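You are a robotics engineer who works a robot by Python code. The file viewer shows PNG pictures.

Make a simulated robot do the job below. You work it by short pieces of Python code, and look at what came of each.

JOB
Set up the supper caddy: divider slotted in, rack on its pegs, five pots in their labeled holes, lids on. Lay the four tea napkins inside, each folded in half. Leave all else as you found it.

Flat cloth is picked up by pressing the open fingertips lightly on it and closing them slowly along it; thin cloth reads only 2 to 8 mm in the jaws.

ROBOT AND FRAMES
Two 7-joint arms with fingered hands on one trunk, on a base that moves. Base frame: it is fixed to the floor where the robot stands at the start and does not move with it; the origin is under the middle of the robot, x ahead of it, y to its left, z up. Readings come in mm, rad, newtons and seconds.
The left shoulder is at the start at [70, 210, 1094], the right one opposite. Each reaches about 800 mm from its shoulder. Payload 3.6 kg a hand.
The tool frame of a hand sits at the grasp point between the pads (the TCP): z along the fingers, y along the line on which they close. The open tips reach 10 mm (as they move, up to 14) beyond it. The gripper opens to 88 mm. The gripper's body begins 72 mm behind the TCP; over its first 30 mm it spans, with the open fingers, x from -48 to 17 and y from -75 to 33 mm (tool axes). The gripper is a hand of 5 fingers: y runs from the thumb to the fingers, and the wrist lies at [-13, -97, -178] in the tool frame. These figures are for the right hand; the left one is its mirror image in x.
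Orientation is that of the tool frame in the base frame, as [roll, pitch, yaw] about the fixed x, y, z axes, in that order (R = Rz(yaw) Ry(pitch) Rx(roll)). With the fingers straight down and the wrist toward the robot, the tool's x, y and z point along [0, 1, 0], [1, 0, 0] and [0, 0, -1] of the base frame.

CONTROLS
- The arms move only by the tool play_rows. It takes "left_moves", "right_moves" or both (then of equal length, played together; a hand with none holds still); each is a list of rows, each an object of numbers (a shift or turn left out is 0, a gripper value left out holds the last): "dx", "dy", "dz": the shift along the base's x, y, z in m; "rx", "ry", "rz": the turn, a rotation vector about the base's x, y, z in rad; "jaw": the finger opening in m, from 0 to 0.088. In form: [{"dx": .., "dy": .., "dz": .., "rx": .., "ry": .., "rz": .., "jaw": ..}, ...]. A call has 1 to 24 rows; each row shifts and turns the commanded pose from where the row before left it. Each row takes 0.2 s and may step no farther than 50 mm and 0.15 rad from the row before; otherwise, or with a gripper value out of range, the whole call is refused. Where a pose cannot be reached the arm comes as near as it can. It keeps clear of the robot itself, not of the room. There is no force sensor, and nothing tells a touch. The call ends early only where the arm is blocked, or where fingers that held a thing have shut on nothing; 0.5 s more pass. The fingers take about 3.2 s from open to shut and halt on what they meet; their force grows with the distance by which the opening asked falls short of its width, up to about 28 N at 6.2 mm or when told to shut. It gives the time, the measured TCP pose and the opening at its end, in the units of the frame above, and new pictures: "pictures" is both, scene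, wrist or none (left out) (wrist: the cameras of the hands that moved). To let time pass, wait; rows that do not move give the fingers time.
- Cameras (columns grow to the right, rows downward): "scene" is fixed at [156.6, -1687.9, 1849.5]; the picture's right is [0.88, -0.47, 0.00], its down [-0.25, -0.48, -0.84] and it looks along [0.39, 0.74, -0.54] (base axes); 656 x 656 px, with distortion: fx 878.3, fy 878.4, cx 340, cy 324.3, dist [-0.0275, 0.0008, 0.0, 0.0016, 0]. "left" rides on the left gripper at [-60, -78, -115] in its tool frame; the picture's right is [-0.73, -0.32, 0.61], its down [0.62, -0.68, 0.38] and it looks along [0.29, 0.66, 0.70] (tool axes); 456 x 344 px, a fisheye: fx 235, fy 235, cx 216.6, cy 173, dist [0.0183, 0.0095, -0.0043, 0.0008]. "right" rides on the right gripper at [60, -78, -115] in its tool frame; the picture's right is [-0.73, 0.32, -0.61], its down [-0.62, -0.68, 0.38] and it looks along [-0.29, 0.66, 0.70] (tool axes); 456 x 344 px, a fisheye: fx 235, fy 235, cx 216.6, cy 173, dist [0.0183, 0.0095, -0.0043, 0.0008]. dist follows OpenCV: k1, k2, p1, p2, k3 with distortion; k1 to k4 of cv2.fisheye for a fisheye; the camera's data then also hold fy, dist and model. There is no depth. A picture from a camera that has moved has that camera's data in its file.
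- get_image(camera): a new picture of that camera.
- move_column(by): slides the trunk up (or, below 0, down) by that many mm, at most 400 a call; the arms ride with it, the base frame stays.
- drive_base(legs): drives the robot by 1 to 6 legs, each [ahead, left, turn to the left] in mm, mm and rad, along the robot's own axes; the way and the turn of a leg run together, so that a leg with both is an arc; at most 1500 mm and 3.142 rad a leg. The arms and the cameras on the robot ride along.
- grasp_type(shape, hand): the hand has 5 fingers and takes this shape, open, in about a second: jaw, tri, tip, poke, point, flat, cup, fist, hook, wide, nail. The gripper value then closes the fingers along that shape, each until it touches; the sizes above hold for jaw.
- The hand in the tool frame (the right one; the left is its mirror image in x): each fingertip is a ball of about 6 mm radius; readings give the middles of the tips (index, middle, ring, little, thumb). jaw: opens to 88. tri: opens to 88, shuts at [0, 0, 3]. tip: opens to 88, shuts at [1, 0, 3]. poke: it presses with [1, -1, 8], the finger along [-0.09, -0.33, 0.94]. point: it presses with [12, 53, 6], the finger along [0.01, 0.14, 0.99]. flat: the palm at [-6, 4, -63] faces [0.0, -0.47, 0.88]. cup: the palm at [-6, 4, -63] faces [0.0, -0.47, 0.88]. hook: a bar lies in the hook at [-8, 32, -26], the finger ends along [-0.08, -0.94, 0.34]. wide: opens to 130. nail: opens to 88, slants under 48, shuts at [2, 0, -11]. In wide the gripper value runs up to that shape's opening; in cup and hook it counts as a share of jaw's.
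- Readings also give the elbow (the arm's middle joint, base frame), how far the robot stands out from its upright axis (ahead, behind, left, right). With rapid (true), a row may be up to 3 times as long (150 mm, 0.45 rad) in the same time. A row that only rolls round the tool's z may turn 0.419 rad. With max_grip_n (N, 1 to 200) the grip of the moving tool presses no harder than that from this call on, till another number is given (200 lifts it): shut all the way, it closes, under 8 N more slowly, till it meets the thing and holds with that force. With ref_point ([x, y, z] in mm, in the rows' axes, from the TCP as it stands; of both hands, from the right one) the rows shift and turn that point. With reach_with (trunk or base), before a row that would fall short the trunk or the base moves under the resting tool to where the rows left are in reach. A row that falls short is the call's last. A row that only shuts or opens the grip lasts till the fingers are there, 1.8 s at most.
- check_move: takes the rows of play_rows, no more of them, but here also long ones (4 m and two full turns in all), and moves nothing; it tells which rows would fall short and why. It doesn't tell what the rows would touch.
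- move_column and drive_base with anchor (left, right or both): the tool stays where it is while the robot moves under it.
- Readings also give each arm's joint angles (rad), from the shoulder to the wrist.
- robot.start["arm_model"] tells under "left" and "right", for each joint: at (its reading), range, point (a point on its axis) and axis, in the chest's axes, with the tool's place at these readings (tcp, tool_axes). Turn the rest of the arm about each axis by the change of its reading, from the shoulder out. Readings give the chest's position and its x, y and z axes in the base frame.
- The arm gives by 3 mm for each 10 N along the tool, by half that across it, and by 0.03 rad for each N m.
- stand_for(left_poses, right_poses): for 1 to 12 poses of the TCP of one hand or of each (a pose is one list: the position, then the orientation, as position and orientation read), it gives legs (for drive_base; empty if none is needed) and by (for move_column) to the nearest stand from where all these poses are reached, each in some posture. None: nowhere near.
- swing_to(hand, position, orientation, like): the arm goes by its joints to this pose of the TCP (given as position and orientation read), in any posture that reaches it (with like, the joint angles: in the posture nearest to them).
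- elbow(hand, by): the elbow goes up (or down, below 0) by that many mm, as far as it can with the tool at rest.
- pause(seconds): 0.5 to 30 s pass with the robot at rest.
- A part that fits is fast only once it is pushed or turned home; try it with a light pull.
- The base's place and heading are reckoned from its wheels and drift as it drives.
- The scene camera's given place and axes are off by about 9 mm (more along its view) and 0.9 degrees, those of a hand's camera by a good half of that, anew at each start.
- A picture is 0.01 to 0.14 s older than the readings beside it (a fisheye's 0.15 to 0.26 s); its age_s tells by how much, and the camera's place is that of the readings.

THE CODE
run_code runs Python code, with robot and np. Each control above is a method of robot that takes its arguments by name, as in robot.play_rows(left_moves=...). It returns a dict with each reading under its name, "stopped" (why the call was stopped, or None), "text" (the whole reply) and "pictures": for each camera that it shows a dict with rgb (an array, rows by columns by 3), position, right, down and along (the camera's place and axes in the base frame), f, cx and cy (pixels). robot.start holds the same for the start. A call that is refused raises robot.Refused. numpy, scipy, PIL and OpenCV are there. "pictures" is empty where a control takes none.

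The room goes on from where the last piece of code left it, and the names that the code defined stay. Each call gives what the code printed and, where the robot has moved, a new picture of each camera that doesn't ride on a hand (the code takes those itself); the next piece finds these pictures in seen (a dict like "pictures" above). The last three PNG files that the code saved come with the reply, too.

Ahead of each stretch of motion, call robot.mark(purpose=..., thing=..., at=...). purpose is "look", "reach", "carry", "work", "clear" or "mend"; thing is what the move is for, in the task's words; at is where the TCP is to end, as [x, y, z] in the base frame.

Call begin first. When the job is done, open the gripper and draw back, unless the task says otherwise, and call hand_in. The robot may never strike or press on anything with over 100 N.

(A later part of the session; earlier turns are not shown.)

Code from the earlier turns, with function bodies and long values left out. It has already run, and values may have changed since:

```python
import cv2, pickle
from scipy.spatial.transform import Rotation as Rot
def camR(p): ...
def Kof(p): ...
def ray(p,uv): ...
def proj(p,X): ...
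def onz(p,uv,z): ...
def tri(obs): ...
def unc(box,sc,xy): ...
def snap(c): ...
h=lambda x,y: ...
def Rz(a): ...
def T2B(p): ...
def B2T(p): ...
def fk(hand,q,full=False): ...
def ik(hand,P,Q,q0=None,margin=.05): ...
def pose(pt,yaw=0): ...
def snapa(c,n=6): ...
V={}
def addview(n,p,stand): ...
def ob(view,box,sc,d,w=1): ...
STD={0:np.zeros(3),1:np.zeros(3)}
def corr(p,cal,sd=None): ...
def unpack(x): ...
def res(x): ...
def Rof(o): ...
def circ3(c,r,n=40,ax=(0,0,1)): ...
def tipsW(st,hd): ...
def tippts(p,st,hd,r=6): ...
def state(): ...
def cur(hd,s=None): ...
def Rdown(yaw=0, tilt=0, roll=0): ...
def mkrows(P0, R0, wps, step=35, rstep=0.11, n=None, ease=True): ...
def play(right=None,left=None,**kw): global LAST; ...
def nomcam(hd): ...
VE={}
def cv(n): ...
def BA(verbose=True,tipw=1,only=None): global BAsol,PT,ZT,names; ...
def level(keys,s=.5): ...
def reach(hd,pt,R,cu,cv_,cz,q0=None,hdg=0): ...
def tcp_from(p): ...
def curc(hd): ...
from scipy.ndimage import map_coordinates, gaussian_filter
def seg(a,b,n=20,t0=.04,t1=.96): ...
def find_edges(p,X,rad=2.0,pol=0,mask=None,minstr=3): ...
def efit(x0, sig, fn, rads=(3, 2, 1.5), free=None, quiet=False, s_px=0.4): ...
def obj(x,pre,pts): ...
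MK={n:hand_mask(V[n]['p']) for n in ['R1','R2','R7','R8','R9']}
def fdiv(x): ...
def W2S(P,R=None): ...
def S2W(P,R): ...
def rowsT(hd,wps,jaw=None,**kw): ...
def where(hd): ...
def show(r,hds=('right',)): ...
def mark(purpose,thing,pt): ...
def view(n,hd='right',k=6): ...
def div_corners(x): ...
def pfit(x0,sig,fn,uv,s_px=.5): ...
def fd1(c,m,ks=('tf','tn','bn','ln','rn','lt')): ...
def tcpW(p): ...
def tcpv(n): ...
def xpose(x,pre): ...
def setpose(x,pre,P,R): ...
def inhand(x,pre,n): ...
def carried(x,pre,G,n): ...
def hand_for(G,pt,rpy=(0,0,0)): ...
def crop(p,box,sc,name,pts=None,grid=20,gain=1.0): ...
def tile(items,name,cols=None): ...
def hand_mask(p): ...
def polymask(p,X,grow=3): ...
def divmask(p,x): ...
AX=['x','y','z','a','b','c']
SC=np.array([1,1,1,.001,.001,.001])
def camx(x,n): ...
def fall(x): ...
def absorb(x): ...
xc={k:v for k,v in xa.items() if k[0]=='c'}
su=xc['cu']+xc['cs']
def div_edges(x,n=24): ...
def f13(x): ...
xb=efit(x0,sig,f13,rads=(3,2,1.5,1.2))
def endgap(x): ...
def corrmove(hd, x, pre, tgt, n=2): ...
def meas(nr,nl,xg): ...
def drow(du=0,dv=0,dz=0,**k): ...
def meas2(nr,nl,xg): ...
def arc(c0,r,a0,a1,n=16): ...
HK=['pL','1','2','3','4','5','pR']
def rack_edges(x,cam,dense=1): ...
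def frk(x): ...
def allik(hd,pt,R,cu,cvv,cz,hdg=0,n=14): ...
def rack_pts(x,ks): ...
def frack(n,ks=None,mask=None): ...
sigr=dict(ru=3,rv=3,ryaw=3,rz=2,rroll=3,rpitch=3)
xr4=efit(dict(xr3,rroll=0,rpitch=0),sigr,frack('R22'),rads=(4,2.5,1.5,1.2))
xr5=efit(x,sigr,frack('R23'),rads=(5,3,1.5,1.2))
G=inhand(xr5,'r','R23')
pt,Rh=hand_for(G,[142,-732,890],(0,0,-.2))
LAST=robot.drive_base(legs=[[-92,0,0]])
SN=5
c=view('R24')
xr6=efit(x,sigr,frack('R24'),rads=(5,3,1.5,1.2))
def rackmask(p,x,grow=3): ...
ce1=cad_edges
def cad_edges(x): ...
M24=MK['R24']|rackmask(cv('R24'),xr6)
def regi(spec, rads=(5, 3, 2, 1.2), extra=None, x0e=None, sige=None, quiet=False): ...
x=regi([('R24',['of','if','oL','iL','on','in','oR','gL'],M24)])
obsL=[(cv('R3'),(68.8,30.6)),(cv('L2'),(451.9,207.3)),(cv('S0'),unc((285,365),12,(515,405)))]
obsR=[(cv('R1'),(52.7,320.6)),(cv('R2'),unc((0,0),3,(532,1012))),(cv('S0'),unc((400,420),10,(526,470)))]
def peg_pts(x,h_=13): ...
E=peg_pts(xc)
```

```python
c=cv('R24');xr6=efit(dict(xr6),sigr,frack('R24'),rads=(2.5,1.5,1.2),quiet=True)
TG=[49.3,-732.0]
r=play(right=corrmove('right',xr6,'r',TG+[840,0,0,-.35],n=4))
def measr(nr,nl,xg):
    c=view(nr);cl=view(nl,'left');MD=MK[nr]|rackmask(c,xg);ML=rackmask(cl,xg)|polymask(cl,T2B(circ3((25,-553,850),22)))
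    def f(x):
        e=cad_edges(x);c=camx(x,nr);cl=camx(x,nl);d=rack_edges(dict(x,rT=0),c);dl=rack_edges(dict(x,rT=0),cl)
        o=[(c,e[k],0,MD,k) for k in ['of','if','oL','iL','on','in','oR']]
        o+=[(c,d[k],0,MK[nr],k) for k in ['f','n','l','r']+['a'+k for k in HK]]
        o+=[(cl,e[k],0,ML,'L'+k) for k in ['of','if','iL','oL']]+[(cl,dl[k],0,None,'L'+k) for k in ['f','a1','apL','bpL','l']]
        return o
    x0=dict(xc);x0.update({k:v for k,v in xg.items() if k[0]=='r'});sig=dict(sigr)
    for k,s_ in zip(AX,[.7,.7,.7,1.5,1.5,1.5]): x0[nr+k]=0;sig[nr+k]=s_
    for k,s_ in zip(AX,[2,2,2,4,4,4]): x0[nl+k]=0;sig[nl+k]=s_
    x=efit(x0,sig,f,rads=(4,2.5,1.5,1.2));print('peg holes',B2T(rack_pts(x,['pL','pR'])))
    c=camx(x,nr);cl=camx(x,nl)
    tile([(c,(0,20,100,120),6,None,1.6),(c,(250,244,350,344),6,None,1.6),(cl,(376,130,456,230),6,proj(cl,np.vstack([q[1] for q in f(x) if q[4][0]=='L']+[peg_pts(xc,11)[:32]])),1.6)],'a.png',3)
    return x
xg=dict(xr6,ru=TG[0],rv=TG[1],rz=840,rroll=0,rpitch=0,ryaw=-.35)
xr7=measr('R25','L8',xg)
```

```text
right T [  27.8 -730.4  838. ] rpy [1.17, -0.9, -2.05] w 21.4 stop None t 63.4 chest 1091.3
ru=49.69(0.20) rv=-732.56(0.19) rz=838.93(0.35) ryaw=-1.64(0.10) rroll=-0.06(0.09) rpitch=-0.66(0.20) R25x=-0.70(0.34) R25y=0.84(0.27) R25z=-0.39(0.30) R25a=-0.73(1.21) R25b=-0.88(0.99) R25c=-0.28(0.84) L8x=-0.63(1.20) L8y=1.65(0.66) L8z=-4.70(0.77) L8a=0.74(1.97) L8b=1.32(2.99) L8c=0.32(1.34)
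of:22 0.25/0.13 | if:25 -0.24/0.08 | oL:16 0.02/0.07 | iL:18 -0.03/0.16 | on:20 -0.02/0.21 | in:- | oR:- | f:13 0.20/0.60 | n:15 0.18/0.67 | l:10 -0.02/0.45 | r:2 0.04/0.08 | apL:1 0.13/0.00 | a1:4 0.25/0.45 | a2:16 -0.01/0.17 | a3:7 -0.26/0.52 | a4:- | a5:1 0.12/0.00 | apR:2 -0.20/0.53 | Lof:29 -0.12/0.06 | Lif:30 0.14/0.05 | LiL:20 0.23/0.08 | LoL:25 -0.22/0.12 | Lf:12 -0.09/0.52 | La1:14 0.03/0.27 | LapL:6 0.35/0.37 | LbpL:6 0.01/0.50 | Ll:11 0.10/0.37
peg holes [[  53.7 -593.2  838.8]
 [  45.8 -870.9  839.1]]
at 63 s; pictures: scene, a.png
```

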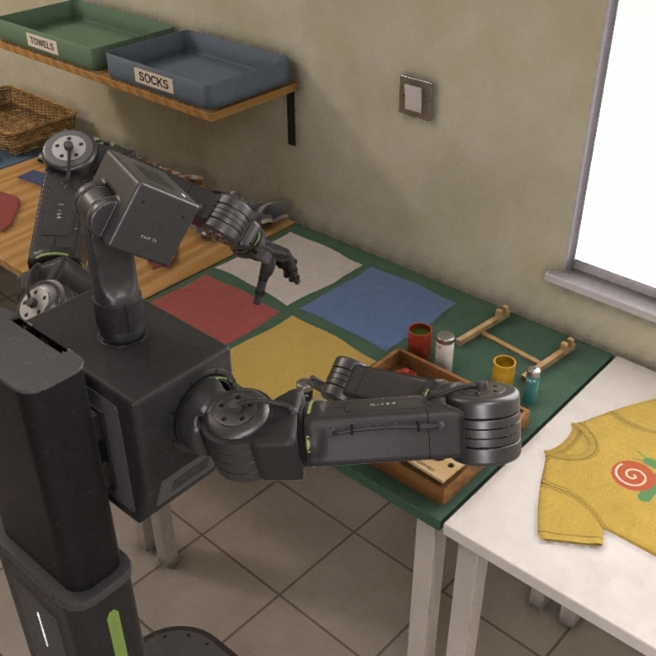

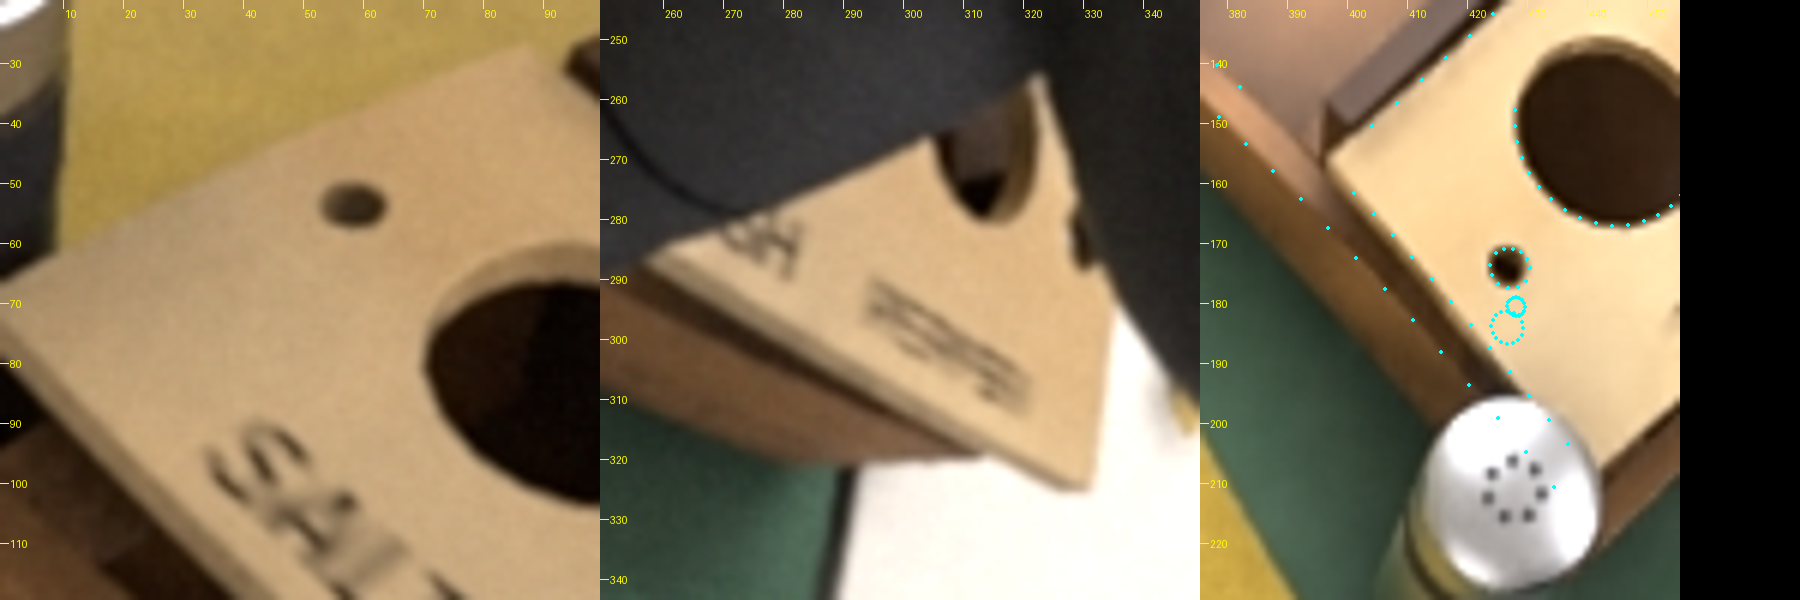

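```python
def measr(nr,nl,ns,xg,new=True,rads=(3,2,1.5,1.2)):
    if new: view(nr);view(nl,'left');view(ns,'scene')
    c=cv(nr);cl=cv(nl);cs=cv(ns)
    # coarse search over yaw/roll in the right picture
    best=None
    g=cv2.GaussianBlur(c['rgb'].astype(np.float32),(0,0),1.0);gm=np.sqrt((cv2.Sobel(g,-1,1,0)**2+cv2.Sobel(g,-1,0,1)**2).sum(2))*~MK[nr]
    P,R=xpose(xg,'r');piv=P+R@[-22,0,0]
    for dy in np.arange(-4,4.1,.33):
        for dr in np.arange(-4,4.1,.5):
            D=Rz(np.radians(dy))@Rot.from_rotvec(R[:,0]*np.radians(dr)).as_matrix();y=setpose(xg,'r',piv+D@(P-piv),D@R)
            e=rack_edges(dict(y,rT=0),c);uv=proj(c,np.vstack([e[k] for k in['f','l','r','a1','a2','apL']]))
            s_=np.sqrt(map_coordinates(gm,uv[:,::-1].T,order=1)).sum()
            if best is None or s_>best[0]: best=(s_,y)
    xg=best[1]
    MD=MK[nr]|rackmask(c,xg);ML=rackmask(cl,xg)|polymask(cl,T2B(circ3((25,-553,850),25)));MP=polymask(cl,T2B(circ3((25,-553,850),25)))
    a=cs['rgb'].astype(float);MS=cv2.dilate(cv2.morphologyEx((a.max(2)-a.min(2)<.16*a.max(2)+3).astype(np.uint8),cv2.MORPH_OPEN,np.ones((5,5),np.uint8)),np.ones((5,5),np.uint8))>0
    MS[:455]=True;MS2=MS|rackmask(cs,xg,1)
    def f(x):
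        e=cad_edges(x);c=camx(x,nr);cl=camx(x,nl);cs=camx(x,ns);d=rack_edges(dict(x,rT=0),c);dl=rack_edges(dict(x,rT=0),cl);ds=rack_edges(dict(x,rT=0),cs)
        o=[(c,e[k],0,MD,k) for k in ['of','if','oL','iL']]
        o+=[(c,d[k],0,MK[nr],k) for k in ['f','l','r']+['a'+k for k in HK]]
        o+=[(cl,e[k],0,ML,'L'+k) for k in ['of','if','iL','oL']]+[(cl,dl[k],0,MP,'L'+k) for k in ['f','a1','apL','bpL','l']]
        o+=[(cs,ds[k],0,MS,'S'+k) for k in ['n','r','apR','bpR']]
        return o
    x0=dict(xc);x0.update({k:v for k,v in xg.items() if k[0]=='r'});sig=dict(sigr)
    for k,s_ in zip(AX,[.7,.7,.7,1.5,1.5,1.5]): x0[nr+k]=0;sig[nr+k]=s_
    for k,s_ in zip(AX,[1.5,1.5,1.5,4,4,4]): x0[nl+k]=0;sig[nl+k]=s_
    x=efit(x0,sig,f,rads=rads);print('peg holes',B2T(rack_pts(x,['pL','pR'])).tolist())
    c=camx(x,nr);cl=camx(x,nl);F=f(x);pp=peg_pts(xc,11)
    tile([(c,(20,20,100,100),6,proj(c,np.vstack([q[1] for q in F if q[4][0] not in 'LS'])),1.6),(cl,(396,145,456,205),8,proj(cl,np.vstack([q[1] for q in F if q[4][0]=='L']+[pp[:32]])),1.6),(cs,(425,445,473,493),10,proj(cs,np.vstack([q[1] for q in F if q[4][0]=='S']+[pp[32:]])),1.2)],'a.png',3)
    return x
# align the scene camera with the caddy model (first picture)
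x0=dict(xc);sig={}
for k,s_ in zip(AX,[2,2,3,2,2,2]): x0['scene'+k]=0;sig['scene'+k]=s_
def fs(x):
    c=camx(x,'S0');e=cad_edges(x);return [(c,e[k],0,None,k) for k in['of','if','oL','iL','on','in','oR','gR','gL']]
x=efit(x0,sig,fs,rads=(2,1.2,1));absorb(x)
xc.update(pu=-95.3,pv=139)
view('S3','scene')
xr7=measr('R25','L8','S3',dict(xg,rz=839.3),new=False)
```

```text
scenex=5.90(1.82) sceney=-0.68(1.47) scenez=-0.80(0.99) scenea=0.48(0.85) sceneb=2.67(1.12) scenec=0.09(0.64)
of:30 -0.05/0.08 | if:30 0.10/0.05 | oL:20 0.09/0.38 | iL:20 -0.06/0.07 | on:30 0.11/0.04 | in:30 -0.18/0.10 | oR:30 0.01/0.12 | gR:10 0.11/0.37 | gL:12 -0.23/0.13
ru=50.47(0.51) rv=-732.39(0.18) rz=837.79(0.39) ryaw=-3.06(0.09) rroll=-0.01(0.08) rpitch=-0.81(0.14) R25x=-0.63(0.33) R25y=0.50(0.42) R25z=1.99(0.54) R25a=-4.88(1.53) R25b=0.85(1.04) R25c=-0.37(1.00) L8x=0.36(1.04) L8y=-1.18(0.69) L8z=0.83(1.04) L8a=1.80(1.86) L8b=-1.71(2.78) L8c=-1.52(1.28)
of:22 0.26/0.10 | if:25 -0.25/0.07 | oL:16 0.02/0.14 | iL:18 0.01/0.12 | f:21 0.02/0.10 | l:12 -0.18/0.22 | r:3 0.18/0.04 | apL:6 0.39/0.13 | a1:16 0.10/0.13 | a2:16 -0.07/0.16 | a3:9 -0.04/0.07 | a4:- | a5:7 0.06/0.10 | apR:5 0.43/0.30 | Lof:28 -0.14/0.06 | Lif:30 0.17/0.07 | LiL:20 0.27/0.10 | LoL:26 -0.26/0.13 | Lf:13 -0.05/0.08 | La1:14 -0.00/0.10 | LapL:6 0.36/0.09 | LbpL:6 0.06/0.19 | Ll:8 0.21/0.11 | Sn:3 -1.72/0.03 | Sr:9 -1.01/0.04 | SapR:6 0.44/0.13 | SbpR:6 -0.36/0.20
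peg holes [[57.97450479845935, -593.1382466978109, 837.7754692488944], [43.13272649303819, -870.6315408840117, 837.8047657825031]]
at 63 s; pictures: a.png
```

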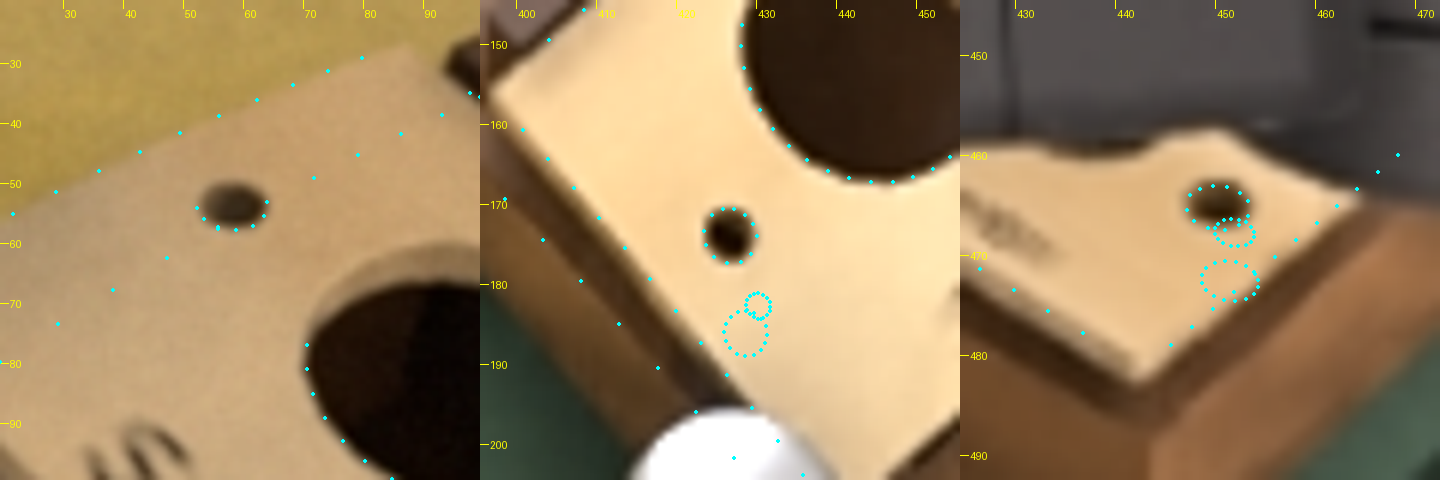

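```python
xdv=dict(du=su,dv=-731.9,dz=842.5,dyaw=-.21,droll=0,dpitch=0,dL=285.5,dH=52,dT=7.7)
print(V['L7']['p']['position'],V['L8']['p']['position'],np.round(Rot.from_matrix(camR(V['L7']['p'])@camR(V['L8']['p']).T).as_rotvec()*1000,1))
cl8=camx(xr7,'L8');x_=dict(xr7);x_.update({'L7'+k:xr7['L8'+k] for k in AX});cl7=camx(x_,'L7')
E=np.vstack([peg_pts(xc,11)[:32]]+[v for k,v in div_edges(xdv).items() if k in('tf','tn','lt')]+[v for k,v in cad_edges(xc).items() if k in('oL','iL','gL','in','on','crL','s0L')])
c=camx(xr7,'R25')
tile([(cl7,(386,135,456,225),8,proj(cl7,E),1.8),(cl8,(386,135,456,225),8,proj(cl8,E),1.5),(c,(80,15,150,105),8,proj(c,E),1.6)],'a.png',3)
```

```text
[ 650.4 -463.7 1101.7] [ 649.5 -463.9 1102.1] [ 0.6 -0.6 -0.5]
at 63 s; pictures: a.png
```

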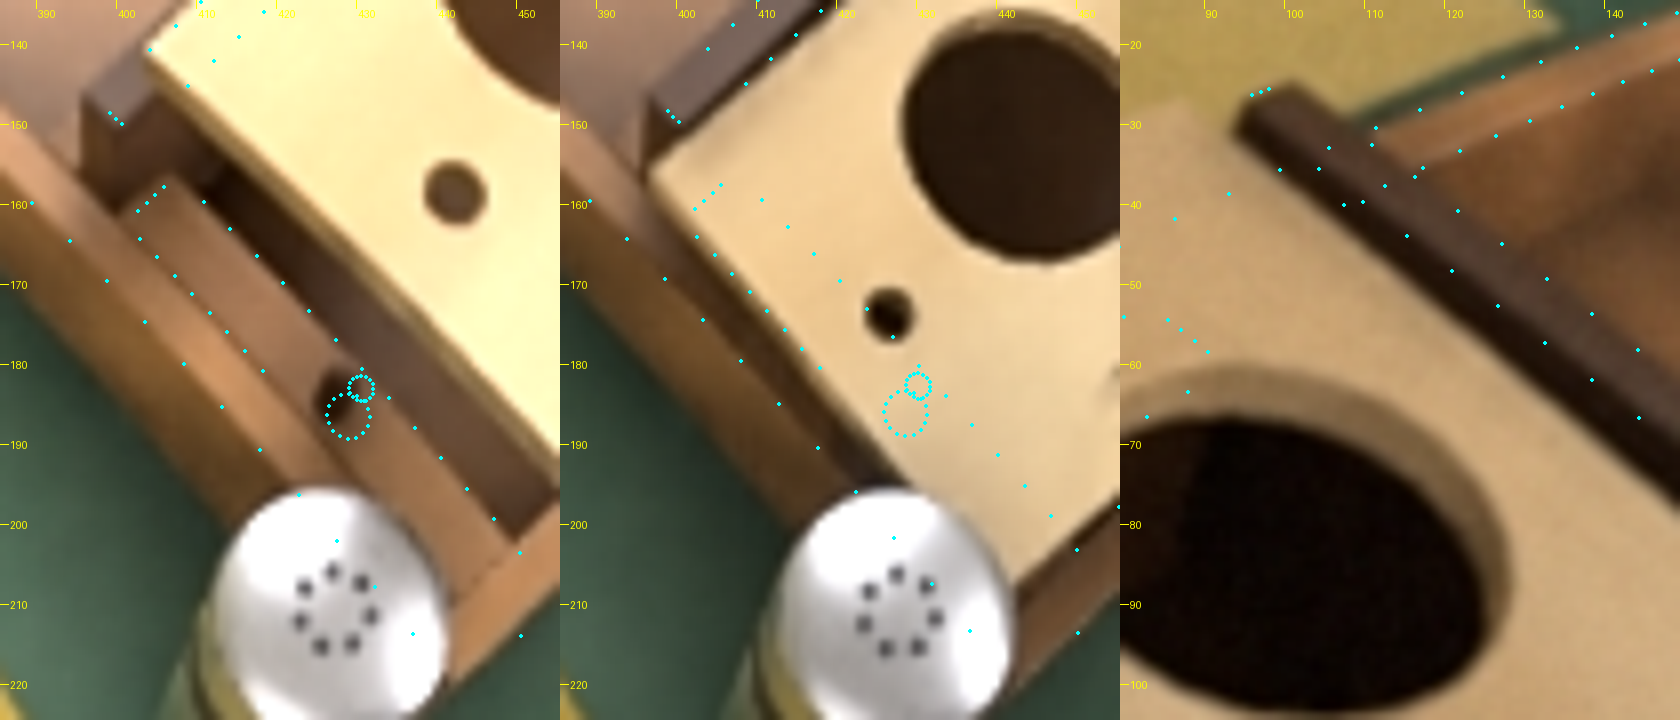

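```python
def camL(x,n):
    y=dict(x);y.update({n+k:x['LL'+k] for k in AX});return camx(y,n)
cl7=cv('L7');MP=polymask(cl7,T2B(circ3((22,-553,852),27)));M7=MP|polymask(cl7,obj(xr6,'r',np.vstack([seg((45,157,-8),(-45,157,-8),8,0,1),seg((-45,157,-8),(-45,0,0),8,0,1),seg((45,0,0),(45,157,0),8,0,1)])),3)
def measr(nr,nl,ns,xg,new=True,rads=(3,2,1.5,1.2)):
    if new: view(nr);view(nl,'left');view(ns,'scene')
    c=cv(nr);cl=cv(nl);cs=cv(ns)
    best=None
    g=cv2.GaussianBlur(c['rgb'].astype(np.float32),(0,0),1.0);gm=np.sqrt((cv2.Sobel(g,-1,1,0)**2+cv2.Sobel(g,-1,0,1)**2).sum(2))*~MK[nr]
    P,R=xpose(xg,'r');piv=P+R@[-22,0,0]
    for dy in np.arange(-4,4.1,.33):
        for dr in np.arange(-4,4.1,.5):
            D=Rz(np.radians(dy))@Rot.from_rotvec(R[:,0]*np.radians(dr)).as_matrix();y=setpose(xg,'r',piv+D@(P-piv),D@R)
            e=rack_edges(dict(y,rT=0),c);uv=proj(c,np.vstack([e[k] for k in['f','l','r','a1','a2','apL']]))
            s_=np.sqrt(map_coordinates(gm,uv[:,::-1].T,order=1)).sum()
            if best is None or s_>best[0]: best=(s_,y)
    xg=best[1]
    MD=MK[nr]|rackmask(c,xg)|divmask(c,xdv)
    a=cs['rgb'].astype(float);MS=cv2.dilate(cv2.morphologyEx((a.max(2)-a.min(2)<.16*a.max(2)+3).astype(np.uint8),cv2.MORPH_OPEN,np.ones((5,5),np.uint8)),np.ones((5,5),np.uint8))>0
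    def f(x):
        e=cad_edges(x);c=camx(x,nr);cl=camL(x,nl);c7=camL(x,'L7');cs=camx(x,ns);d=rack_edges(dict(x,rT=0),c);dl=rack_edges(dict(x,rT=0),cl);ds=rack_edges(dict(x,rT=0),cs);dv=div_edges(x)
        o=[(c,e[k],0,MD,k) for k in ['of','if','oL','iL']]+[(c,dv[k],0,MK[nr],'d'+k) for k in['tf','lt']]
        o+=[(c,d[k],0,MK[nr],k) for k in ['f','l','r']+['a'+k for k in HK]]
        o+=[(c7,e[k],0,M7,'L7'+k) for k in ['of','if','iL','oL','gL','s0L','in']]+[(cl,dv[k],0,None,'Ld'+k) for k in['tf','tn','lt']]+[(cl,dl[k],0,MP,'L'+k) for k in ['f','a1','apL','bpL','l']]
        o+=[(cs,ds[k],0,MS,'S'+k) for k in ['r','apR','bpR']]
        return o
    x0=dict(xc);x0.update(xdv);x0.update({k:v for k,v in xg.items() if k[0]=='r'});sig=dict(sigr,du=.5,dv=1,dz=.5)
    for k,s_ in zip(AX,[1,1,1,2,2,2]): x0[nr+k]=0;sig[nr+k]=s_
    for k,s_ in zip(AX,[2.5,2.5,2.5,6,6,6]): x0['LL'+k]=LLp[k];sig['LL'+k]=s_
    x=efit(x0,sig,f,rads=rads);print('peg holes',B2T(rack_pts(x,['pL','pR'])).round(1).tolist())
    for k in AX: LLp[k]=x['LL'+k]
    c=camx(x,nr);cl=camL(x,nl);F=f(x);pp=peg_pts(xc,11)
    tile([(camL(x,'L7'),(396,145,456,205),8,proj(camL(x,'L7'),pp[:32]),1.8),(cl,(396,145,456,205),8,proj(cl,np.vstack([q[1] for q in F if q[4][0]=='L' and q[4][1]!='7']+[pp[:32]])),1.6),(cs,(425,445,473,493),10,proj(cs,np.vstack([q[1] for q in F if q[4][0]=='S']+[pp[32:]])),1.2)],'a.png',3)
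    return x
LLp={k:xr7['L8'+k] for k in AX};LLp['x']+=1.5;LLp['y']+=2
xr7=measr('R25','L8','S3',dict(xr7,ru=49),new=False)
```

```text
du=98.83(0.32) dv=-732.08(0.23) dz=842.51(0.26) ru=49.50(0.37) rv=-732.78(0.20) rz=838.41(0.35) ryaw=-2.96(0.09) rroll=-0.03(0.08) rpitch=-0.74(0.14) R25x=-0.19(0.36) R25y=1.15(0.39) R25z=1.03(0.42) R25a=-4.66(1.50) R25b=1.37(1.11) R25c=0.79(1.00) LLx=0.33(1.45) LLy=-0.56(0.74) LLz=-1.50(0.88) LLa=2.36(2.15) LLb=-0.01(3.77) LLc=-0.42(1.41)
of:22 0.27/0.13 | if:25 -0.24/0.07 | oL:15 0.05/0.14 | iL:17 0.02/0.12 | dtf:23 0.01/0.34 | dlt:3 0.02/0.01 | f:21 0.05/0.10 | l:12 -0.21/0.23 | r:3 0.20/0.04 | apL:6 0.42/0.18 | a1:16 0.13/0.12 | a2:16 -0.07/0.17 | a3:9 -0.07/0.07 | a4:- | a5:7 -0.05/0.09 | apR:5 0.46/0.33 | L7of:29 -0.15/0.14 | L7if:30 0.15/0.05 | L7iL:20 0.27/0.07 | L7oL:26 -0.29/0.14 | L7gL:- | L7s0L:4 -0.37/0.11 | L7in:- | Ldtf:19 -0.01/0.10 | Ldtn:15 0.02/0.04 | Ldlt:3 -0.01/0.10 | Lf:13 -0.06/0.08 | La1:13 0.07/0.17 | LapL:6 0.28/0.06 | LbpL:6 0.18/0.13 | Ll:8 0.25/0.11 | Sr:9 -0.98/0.04 | SapR:6 0.48/0.13 | SbpR:6 -0.41/0.15
peg holes [[56.8, -593.5, 838.3], [42.4, -871.0, 838.5]]
at 63 s; pictures: a.png
```

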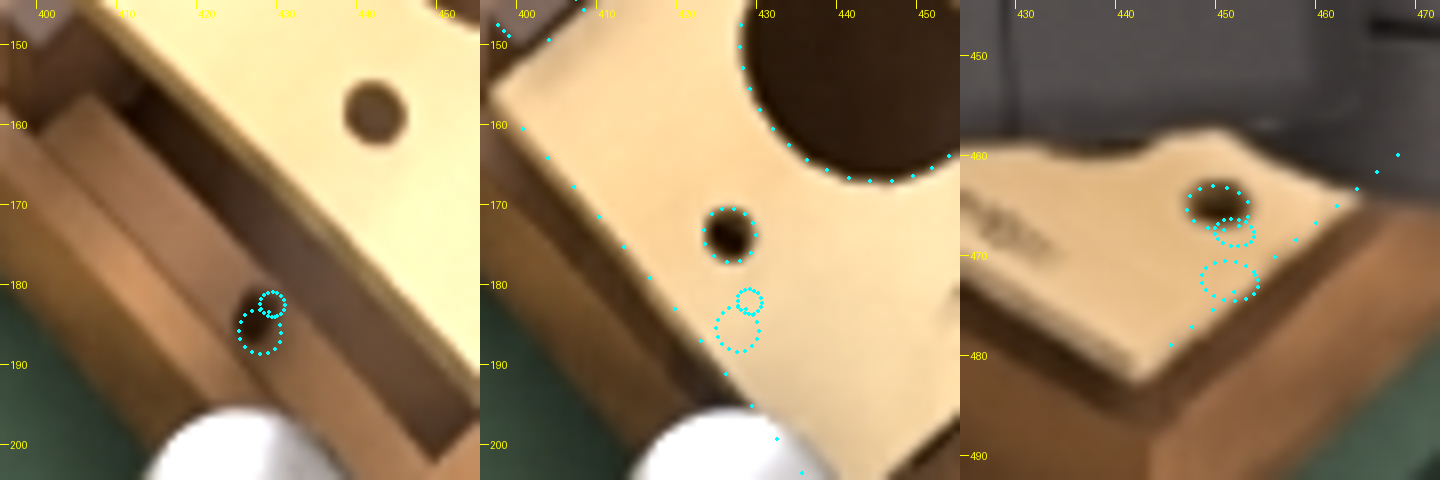

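```python
TG=[49.7,-732.3]
r=play(right=corrmove('right',xr7,'r',TG+[837.5,0,0,-.5],n=5))
xg=dict(xr7,ru=TG[0],rv=TG[1],rz=837.5,rroll=0,rpitch=0,ryaw=-.5)
xr8=measr('R26','L9','S4',xg)
```

```text
right T [  28.2 -730.4  837.1] rpy [1.54, -0.45, 0.26] w 21.4 stop None t 64.7 chest 1091.3
du=98.37(0.26) dv=-732.23(0.24) dz=842.48(0.26) ru=50.47(0.34) rv=-732.12(0.21) rz=837.12(0.36) ryaw=0.04(0.09) rroll=-0.27(0.08) rpitch=-0.55(0.15) R26x=-0.88(0.39) R26y=1.00(0.38) R26z=1.67(0.42) R26a=-4.70(1.60) R26b=-5.61(1.24) R26c=-3.98(1.05) LLx=0.17(1.36) LLy=-0.20(0.74) LLz=-2.23(0.80) LLa=1.98(2.17) LLb=0.52(3.51) LLc=-0.50(1.37)
of:21 0.20/0.11 | if:24 -0.27/0.14 | oL:15 0.08/0.16 | iL:17 0.02/0.12 | dtf:25 -0.10/0.36 | dlt:3 0.06/0.05 | f:21 -0.02/0.10 | l:12 -0.16/0.22 | r:2 0.14/0.04 | apL:6 0.40/0.13 | a1:16 0.02/0.10 | a2:16 -0.05/0.17 | a3:9 -0.00/0.09 | a4:- | a5:6 -0.06/0.12 | apR:3 0.82/0.25 | L7of:29 -0.14/0.18 | L7if:30 0.15/0.06 | L7iL:20 0.27/0.08 | L7oL:26 -0.28/0.12 | L7gL:- | L7s0L:3 -0.15/0.08 | L7in:- | Ldtf:19 -0.00/0.10 | Ldtn:17 0.03/0.05 | Ldlt:3 -0.04/0.08 | Lf:13 -0.04/0.08 | La1:13 -0.00/0.11 | LapL:6 0.32/0.05 | LbpL:6 0.24/0.07 | Ll:6 0.34/0.06 | Sr:6 -0.98/0.09 | SapR:5 0.02/0.02 | SbpR:-
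peg holes [[50.4, -592.7, 836.5], [50.6, -870.6, 837.8]]
at 65 s; pictures: scene, a.png
```

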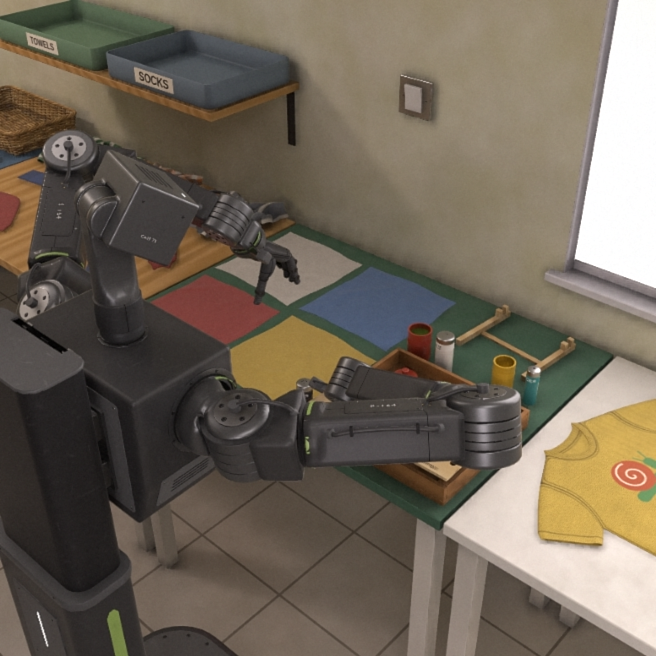

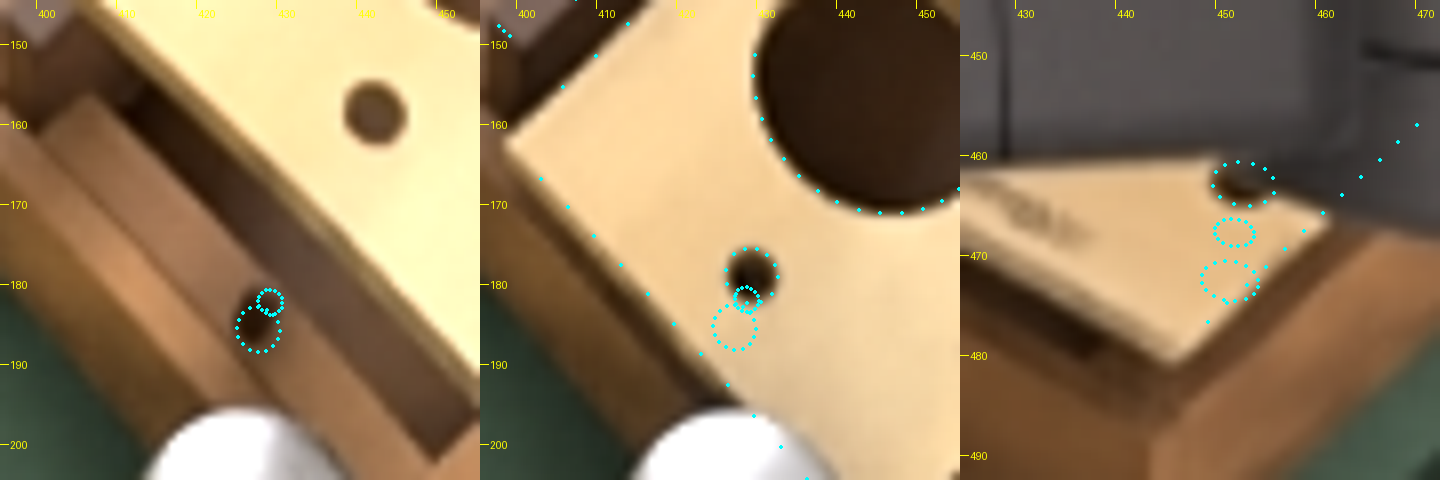

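```python
rows=corrmove('right',xr8,'r',[49.7,-732.2,836.5,0,0,-.42],n=3)
r=play(right=rows+[drow(),drow(0,0,-2),drow(0,0,-2.5),drow(0,0,-2.5)])
xg=dict(xr8,ru=49.7,rv=-732.2,rz=829.5,rroll=0,rpitch=0,ryaw=-.42)
xr9=measr('R27','L10','S5',xg)
c=cv('R27');crop(c,(0,0,456,344),2.5,'b.png',gain=1.4)
```

```text
right T [  27.5 -731.   830.4] rpy [1.39, -0.0, -0.23] w 21.4 stop None t 66.5 chest 1091.3
du=98.27(0.25) dv=-732.15(0.24) dz=842.14(0.27) ru=49.76(0.32) rv=-732.16(0.18) rz=830.64(0.34) ryaw=0.02(0.08) rroll=0.11(0.07) rpitch=0.08(0.15) R27x=-0.25(0.33) R27y=0.78(0.35) R27z=0.98(0.40) R27a=-7.29(1.50) R27b=0.90(1.05) R27c=-0.89(0.89) LLx=0.70(1.40) LLy=0.61(0.71) LLz=-2.06(0.77) LLa=-0.19(2.10) LLb=1.47(3.57) LLc=0.33(1.39)
of:21 0.26/0.06 | if:24 -0.24/0.12 | oL:12 0.08/0.20 | iL:16 -0.06/0.13 | dtf:25 -0.04/0.21 | dlt:3 0.08/0.02 | f:21 0.03/0.09 | l:11 -0.15/0.20 | r:3 0.04/0.05 | apL:6 0.34/0.18 | a1:16 0.08/0.12 | a2:16 -0.10/0.13 | a3:9 0.07/0.08 | a4:1 -0.87/0.00 | a5:6 -0.00/0.09 | apR:4 0.32/0.19 | L7of:29 -0.14/0.19 | L7if:30 0.14/0.06 | L7iL:20 0.28/0.11 | L7oL:26 -0.24/0.07 | L7gL:- | L7s0L:3 -0.05/0.08 | L7in:- | Ldtf:19 -0.04/0.10 | Ldtn:17 0.05/0.05 | Ldlt:3 -0.10/0.08 | Lf:13 -0.03/0.15 | La1:13 0.00/0.11 | LapL:6 0.35/0.05 | LbpL:6 0.23/0.06 | Ll:5 0.26/0.11 | Sr:8 -0.85/0.08 | SapR:6 0.15/0.07 | SbpR:5 0.06/0.16
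peg holes [[49.8, -592.7, 830.9], [49.9, -870.6, 830.4]]
at 66 s; pictures: scene, a.png, b.png
```

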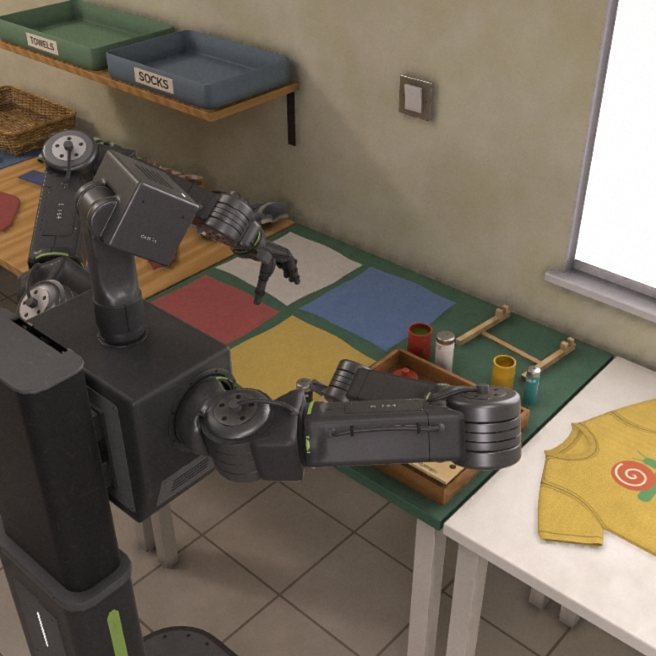

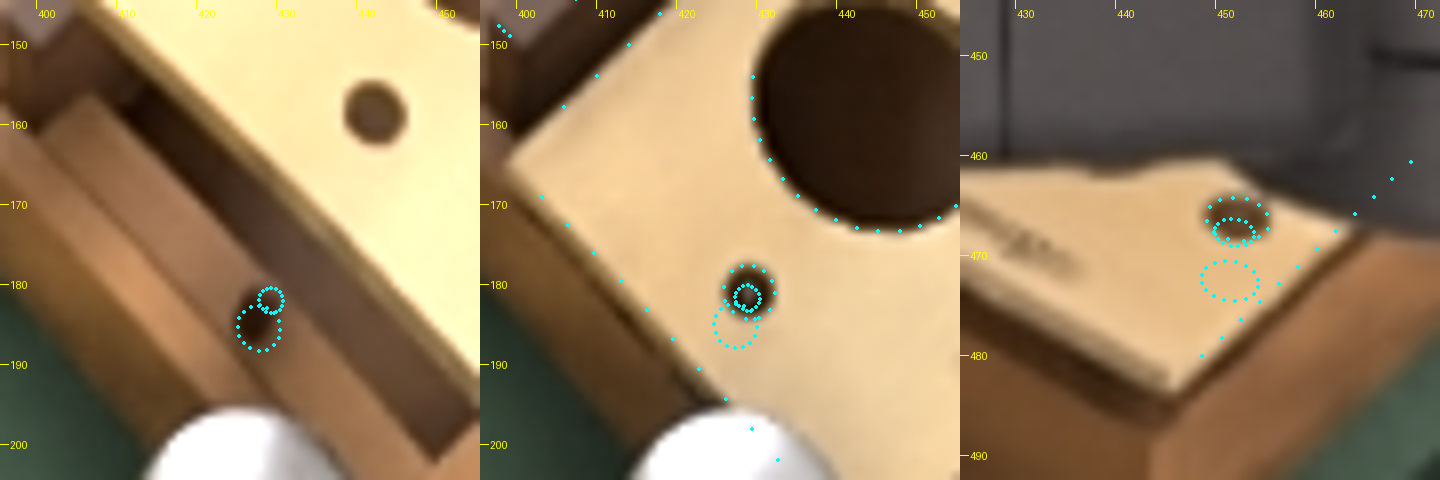

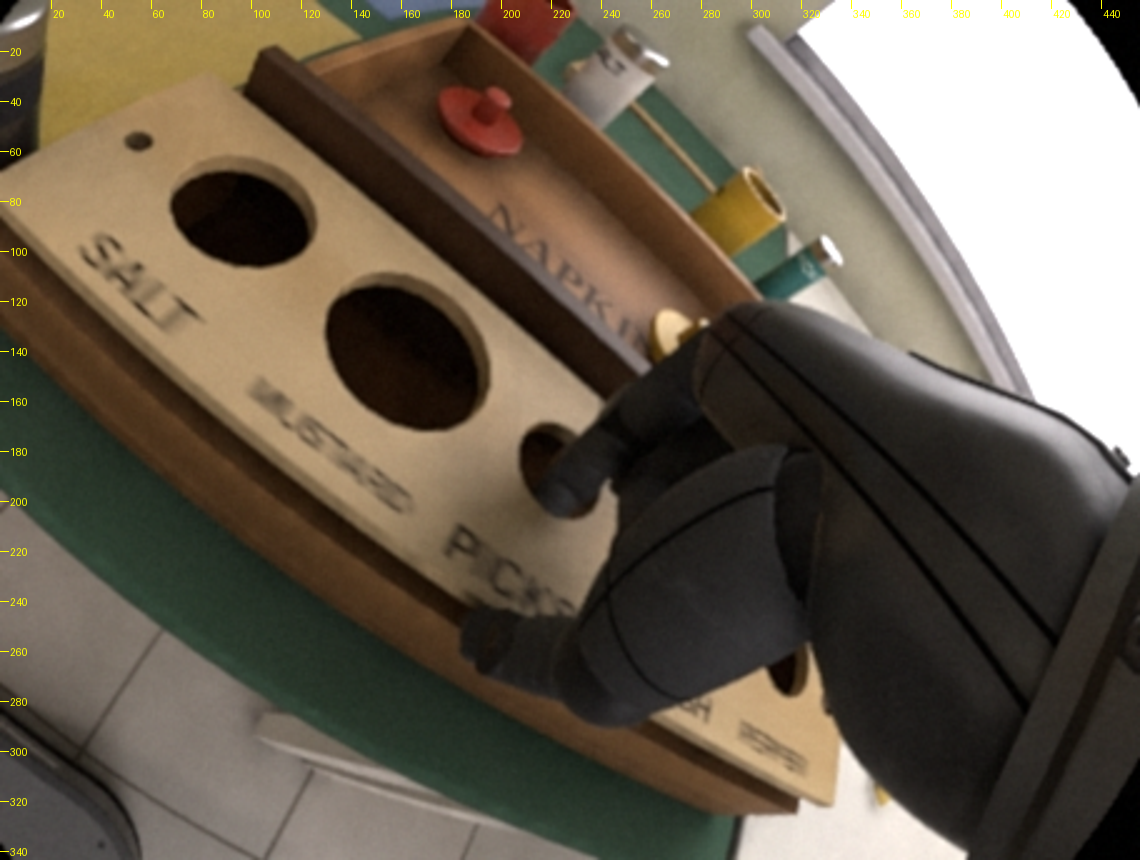

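```python
r=play(right=[drow(0,0,-2.5),drow(0,0,-2.5),drow(0,0,-2)])
xg=dict(xr9,rz=824.5)
xr10=measr('R28','L11','S6',xg)
```

```text
right T [  27.2 -730.1  826.1] rpy [1.41, -0.03, -0.21] w 21.4 stop None t 67.3 chest 1091.4
du=98.30(0.26) dv=-732.03(0.24) dz=842.22(0.27) ru=49.36(0.31) rv=-731.86(0.18) rz=825.85(0.33) ryaw=0.12(0.08) rroll=0.03(0.07) rpitch=0.11(0.15) R28x=-0.44(0.33) R28y=1.34(0.35) R28z=1.33(0.40) R28a=-6.20(1.47) R28b=-0.66(1.05) R28c=-1.27(0.97) LLx=1.17(1.36) LLy=0.29(0.72) LLz=-1.90(0.79) LLa=0.55(2.11) LLb=2.31(3.51) LLc=0.56(1.36)
of:21 0.27/0.07 | if:24 -0.29/0.09 | oL:11 0.02/0.11 | iL:16 0.01/0.15 | dtf:23 -0.12/0.33 | dlt:3 0.10/0.04 | f:21 -0.00/0.10 | l:11 -0.14/0.30 | r:3 0.10/0.02 | apL:6 0.42/0.16 | a1:16 0.04/0.09 | a2:16 -0.03/0.17 | a3:9 0.03/0.08 | a4:- | a5:6 -0.10/0.13 | apR:3 0.34/0.06 | L7of:29 -0.14/0.15 | L7if:30 0.15/0.05 | L7iL:20 0.27/0.08 | L7oL:26 -0.27/0.11 | L7gL:- | L7s0L:3 -0.19/0.08 | L7in:- | Ldtf:19 -0.02/0.09 | Ldtn:17 0.07/0.05 | Ldlt:3 -0.08/0.10 | Lf:14 -0.04/0.09 | La1:13 -0.05/0.16 | LapL:6 0.28/0.07 | LbpL:6 0.21/0.05 | Ll:6 0.21/0.03 | Sr:8 -0.76/0.10 | SapR:6 0.01/0.07 | SbpR:6 -0.16/0.11
peg holes [[49.1, -592.4, 825.9], [49.7, -870.3, 825.8]]
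at 67 s; pictures: scene, a.png
```

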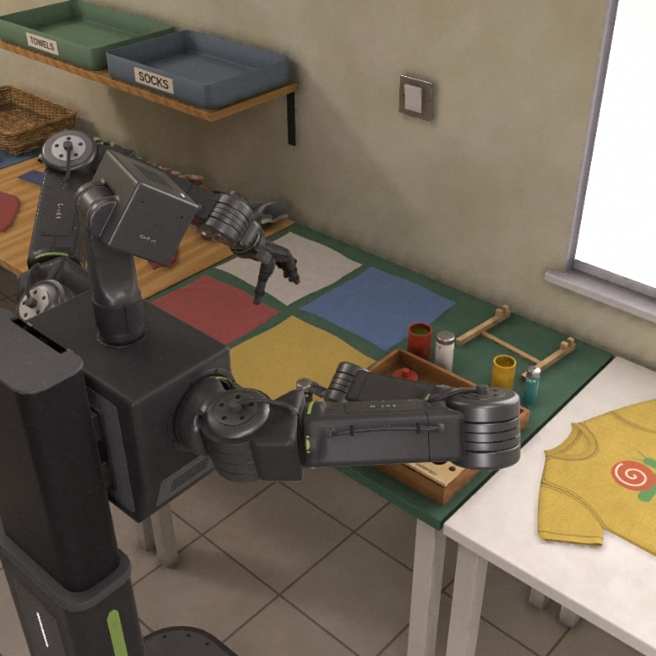

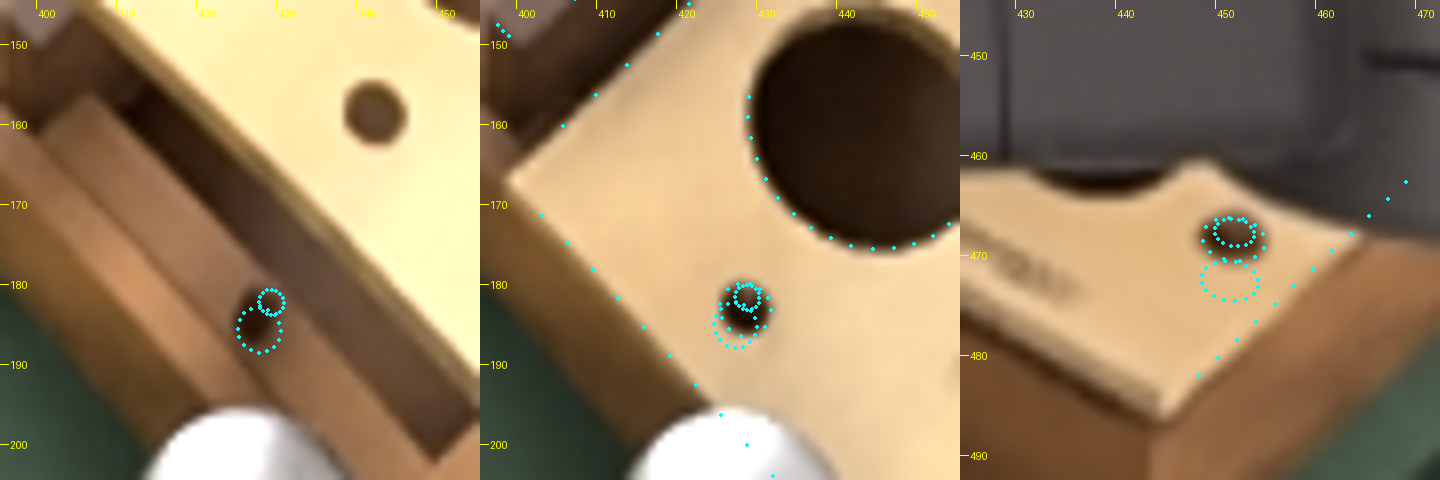

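```python
mark('clear','rack',[30,-700,900])
r=play(right=[drow(0,0,3),drow(jaw=.038),drow(),drow(),drow(),drow()])
r=play(right=[drow(0,0,8),drow(0,0,18),drow(0,0,18)])
xr11=measr('R29','L12','S7',dict(xr10,rz=823.5))
c=cv('R29');crop(c,(0,0,456,344),2.5,'b.png',gain=1.4)
```

```text
right T [  27.  -730.7  826. ] rpy [1.4, -0.05, -0.22] w 38.1 stop None t 69.4 chest 1091.3
right T [  27.2 -730.3  870. ] rpy [1.38, -0.05, -0.24] w 38.1 stop None t 70.6 chest 1090.7
du=98.64(0.31) dv=-732.00(0.24) dz=842.40(0.29) ru=49.96(0.36) rv=-732.58(0.18) rz=823.04(0.37) ryaw=0.14(0.08) rroll=0.41(0.08) rpitch=-0.09(0.19) R29x=-1.03(0.38) R29y=1.84(0.43) R29z=2.89(0.42) R29a=-6.24(1.50) R29b=0.07(1.11) R29c=-2.29(0.97) LLx=1.60(1.33) LLy=-0.12(0.73) LLz=-1.83(0.86) LLa=1.53(2.17) LLb=3.26(3.47) LLc=0.60(1.34)
of:24 0.12/0.09 | if:24 -0.16/0.05 | oL:16 -0.01/0.13 | iL:18 -0.03/0.09 | dtf:25 -0.04/0.16 | dlt:3 0.16/0.03 | f:22 0.03/0.05 | l:12 -0.13/0.14 | r:9 0.03/0.35 | apL:6 0.39/0.24 | a1:16 0.06/0.09 | a2:16 -0.13/0.18 | a3:16 0.09/0.11 | a4:10 0.13/0.18 | a5:- | apR:5 0.43/0.39 | L7of:29 -0.14/0.12 | L7if:30 0.15/0.05 | L7iL:20 0.27/0.06 | L7oL:26 -0.31/0.16 | L7gL:- | L7s0L:3 -0.34/0.07 | L7in:- | Ldtf:19 -0.04/0.07 | Ldtn:17 0.10/0.04 | Ldlt:3 -0.17/0.08 | Lf:14 -0.18/0.13 | La1:14 -0.15/0.12 | LapL:6 0.24/0.10 | LbpL:6 0.24/0.11 | Ll:6 0.21/0.07 | Sr:12 -0.54/0.13 | SapR:6 0.43/0.17 | SbpR:3 -0.52/0.32
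peg holes [[49.7, -593.1, 824.0], [50.4, -871.0, 822.1]]
at 71 s; pictures: scene, a.png, b.png
```

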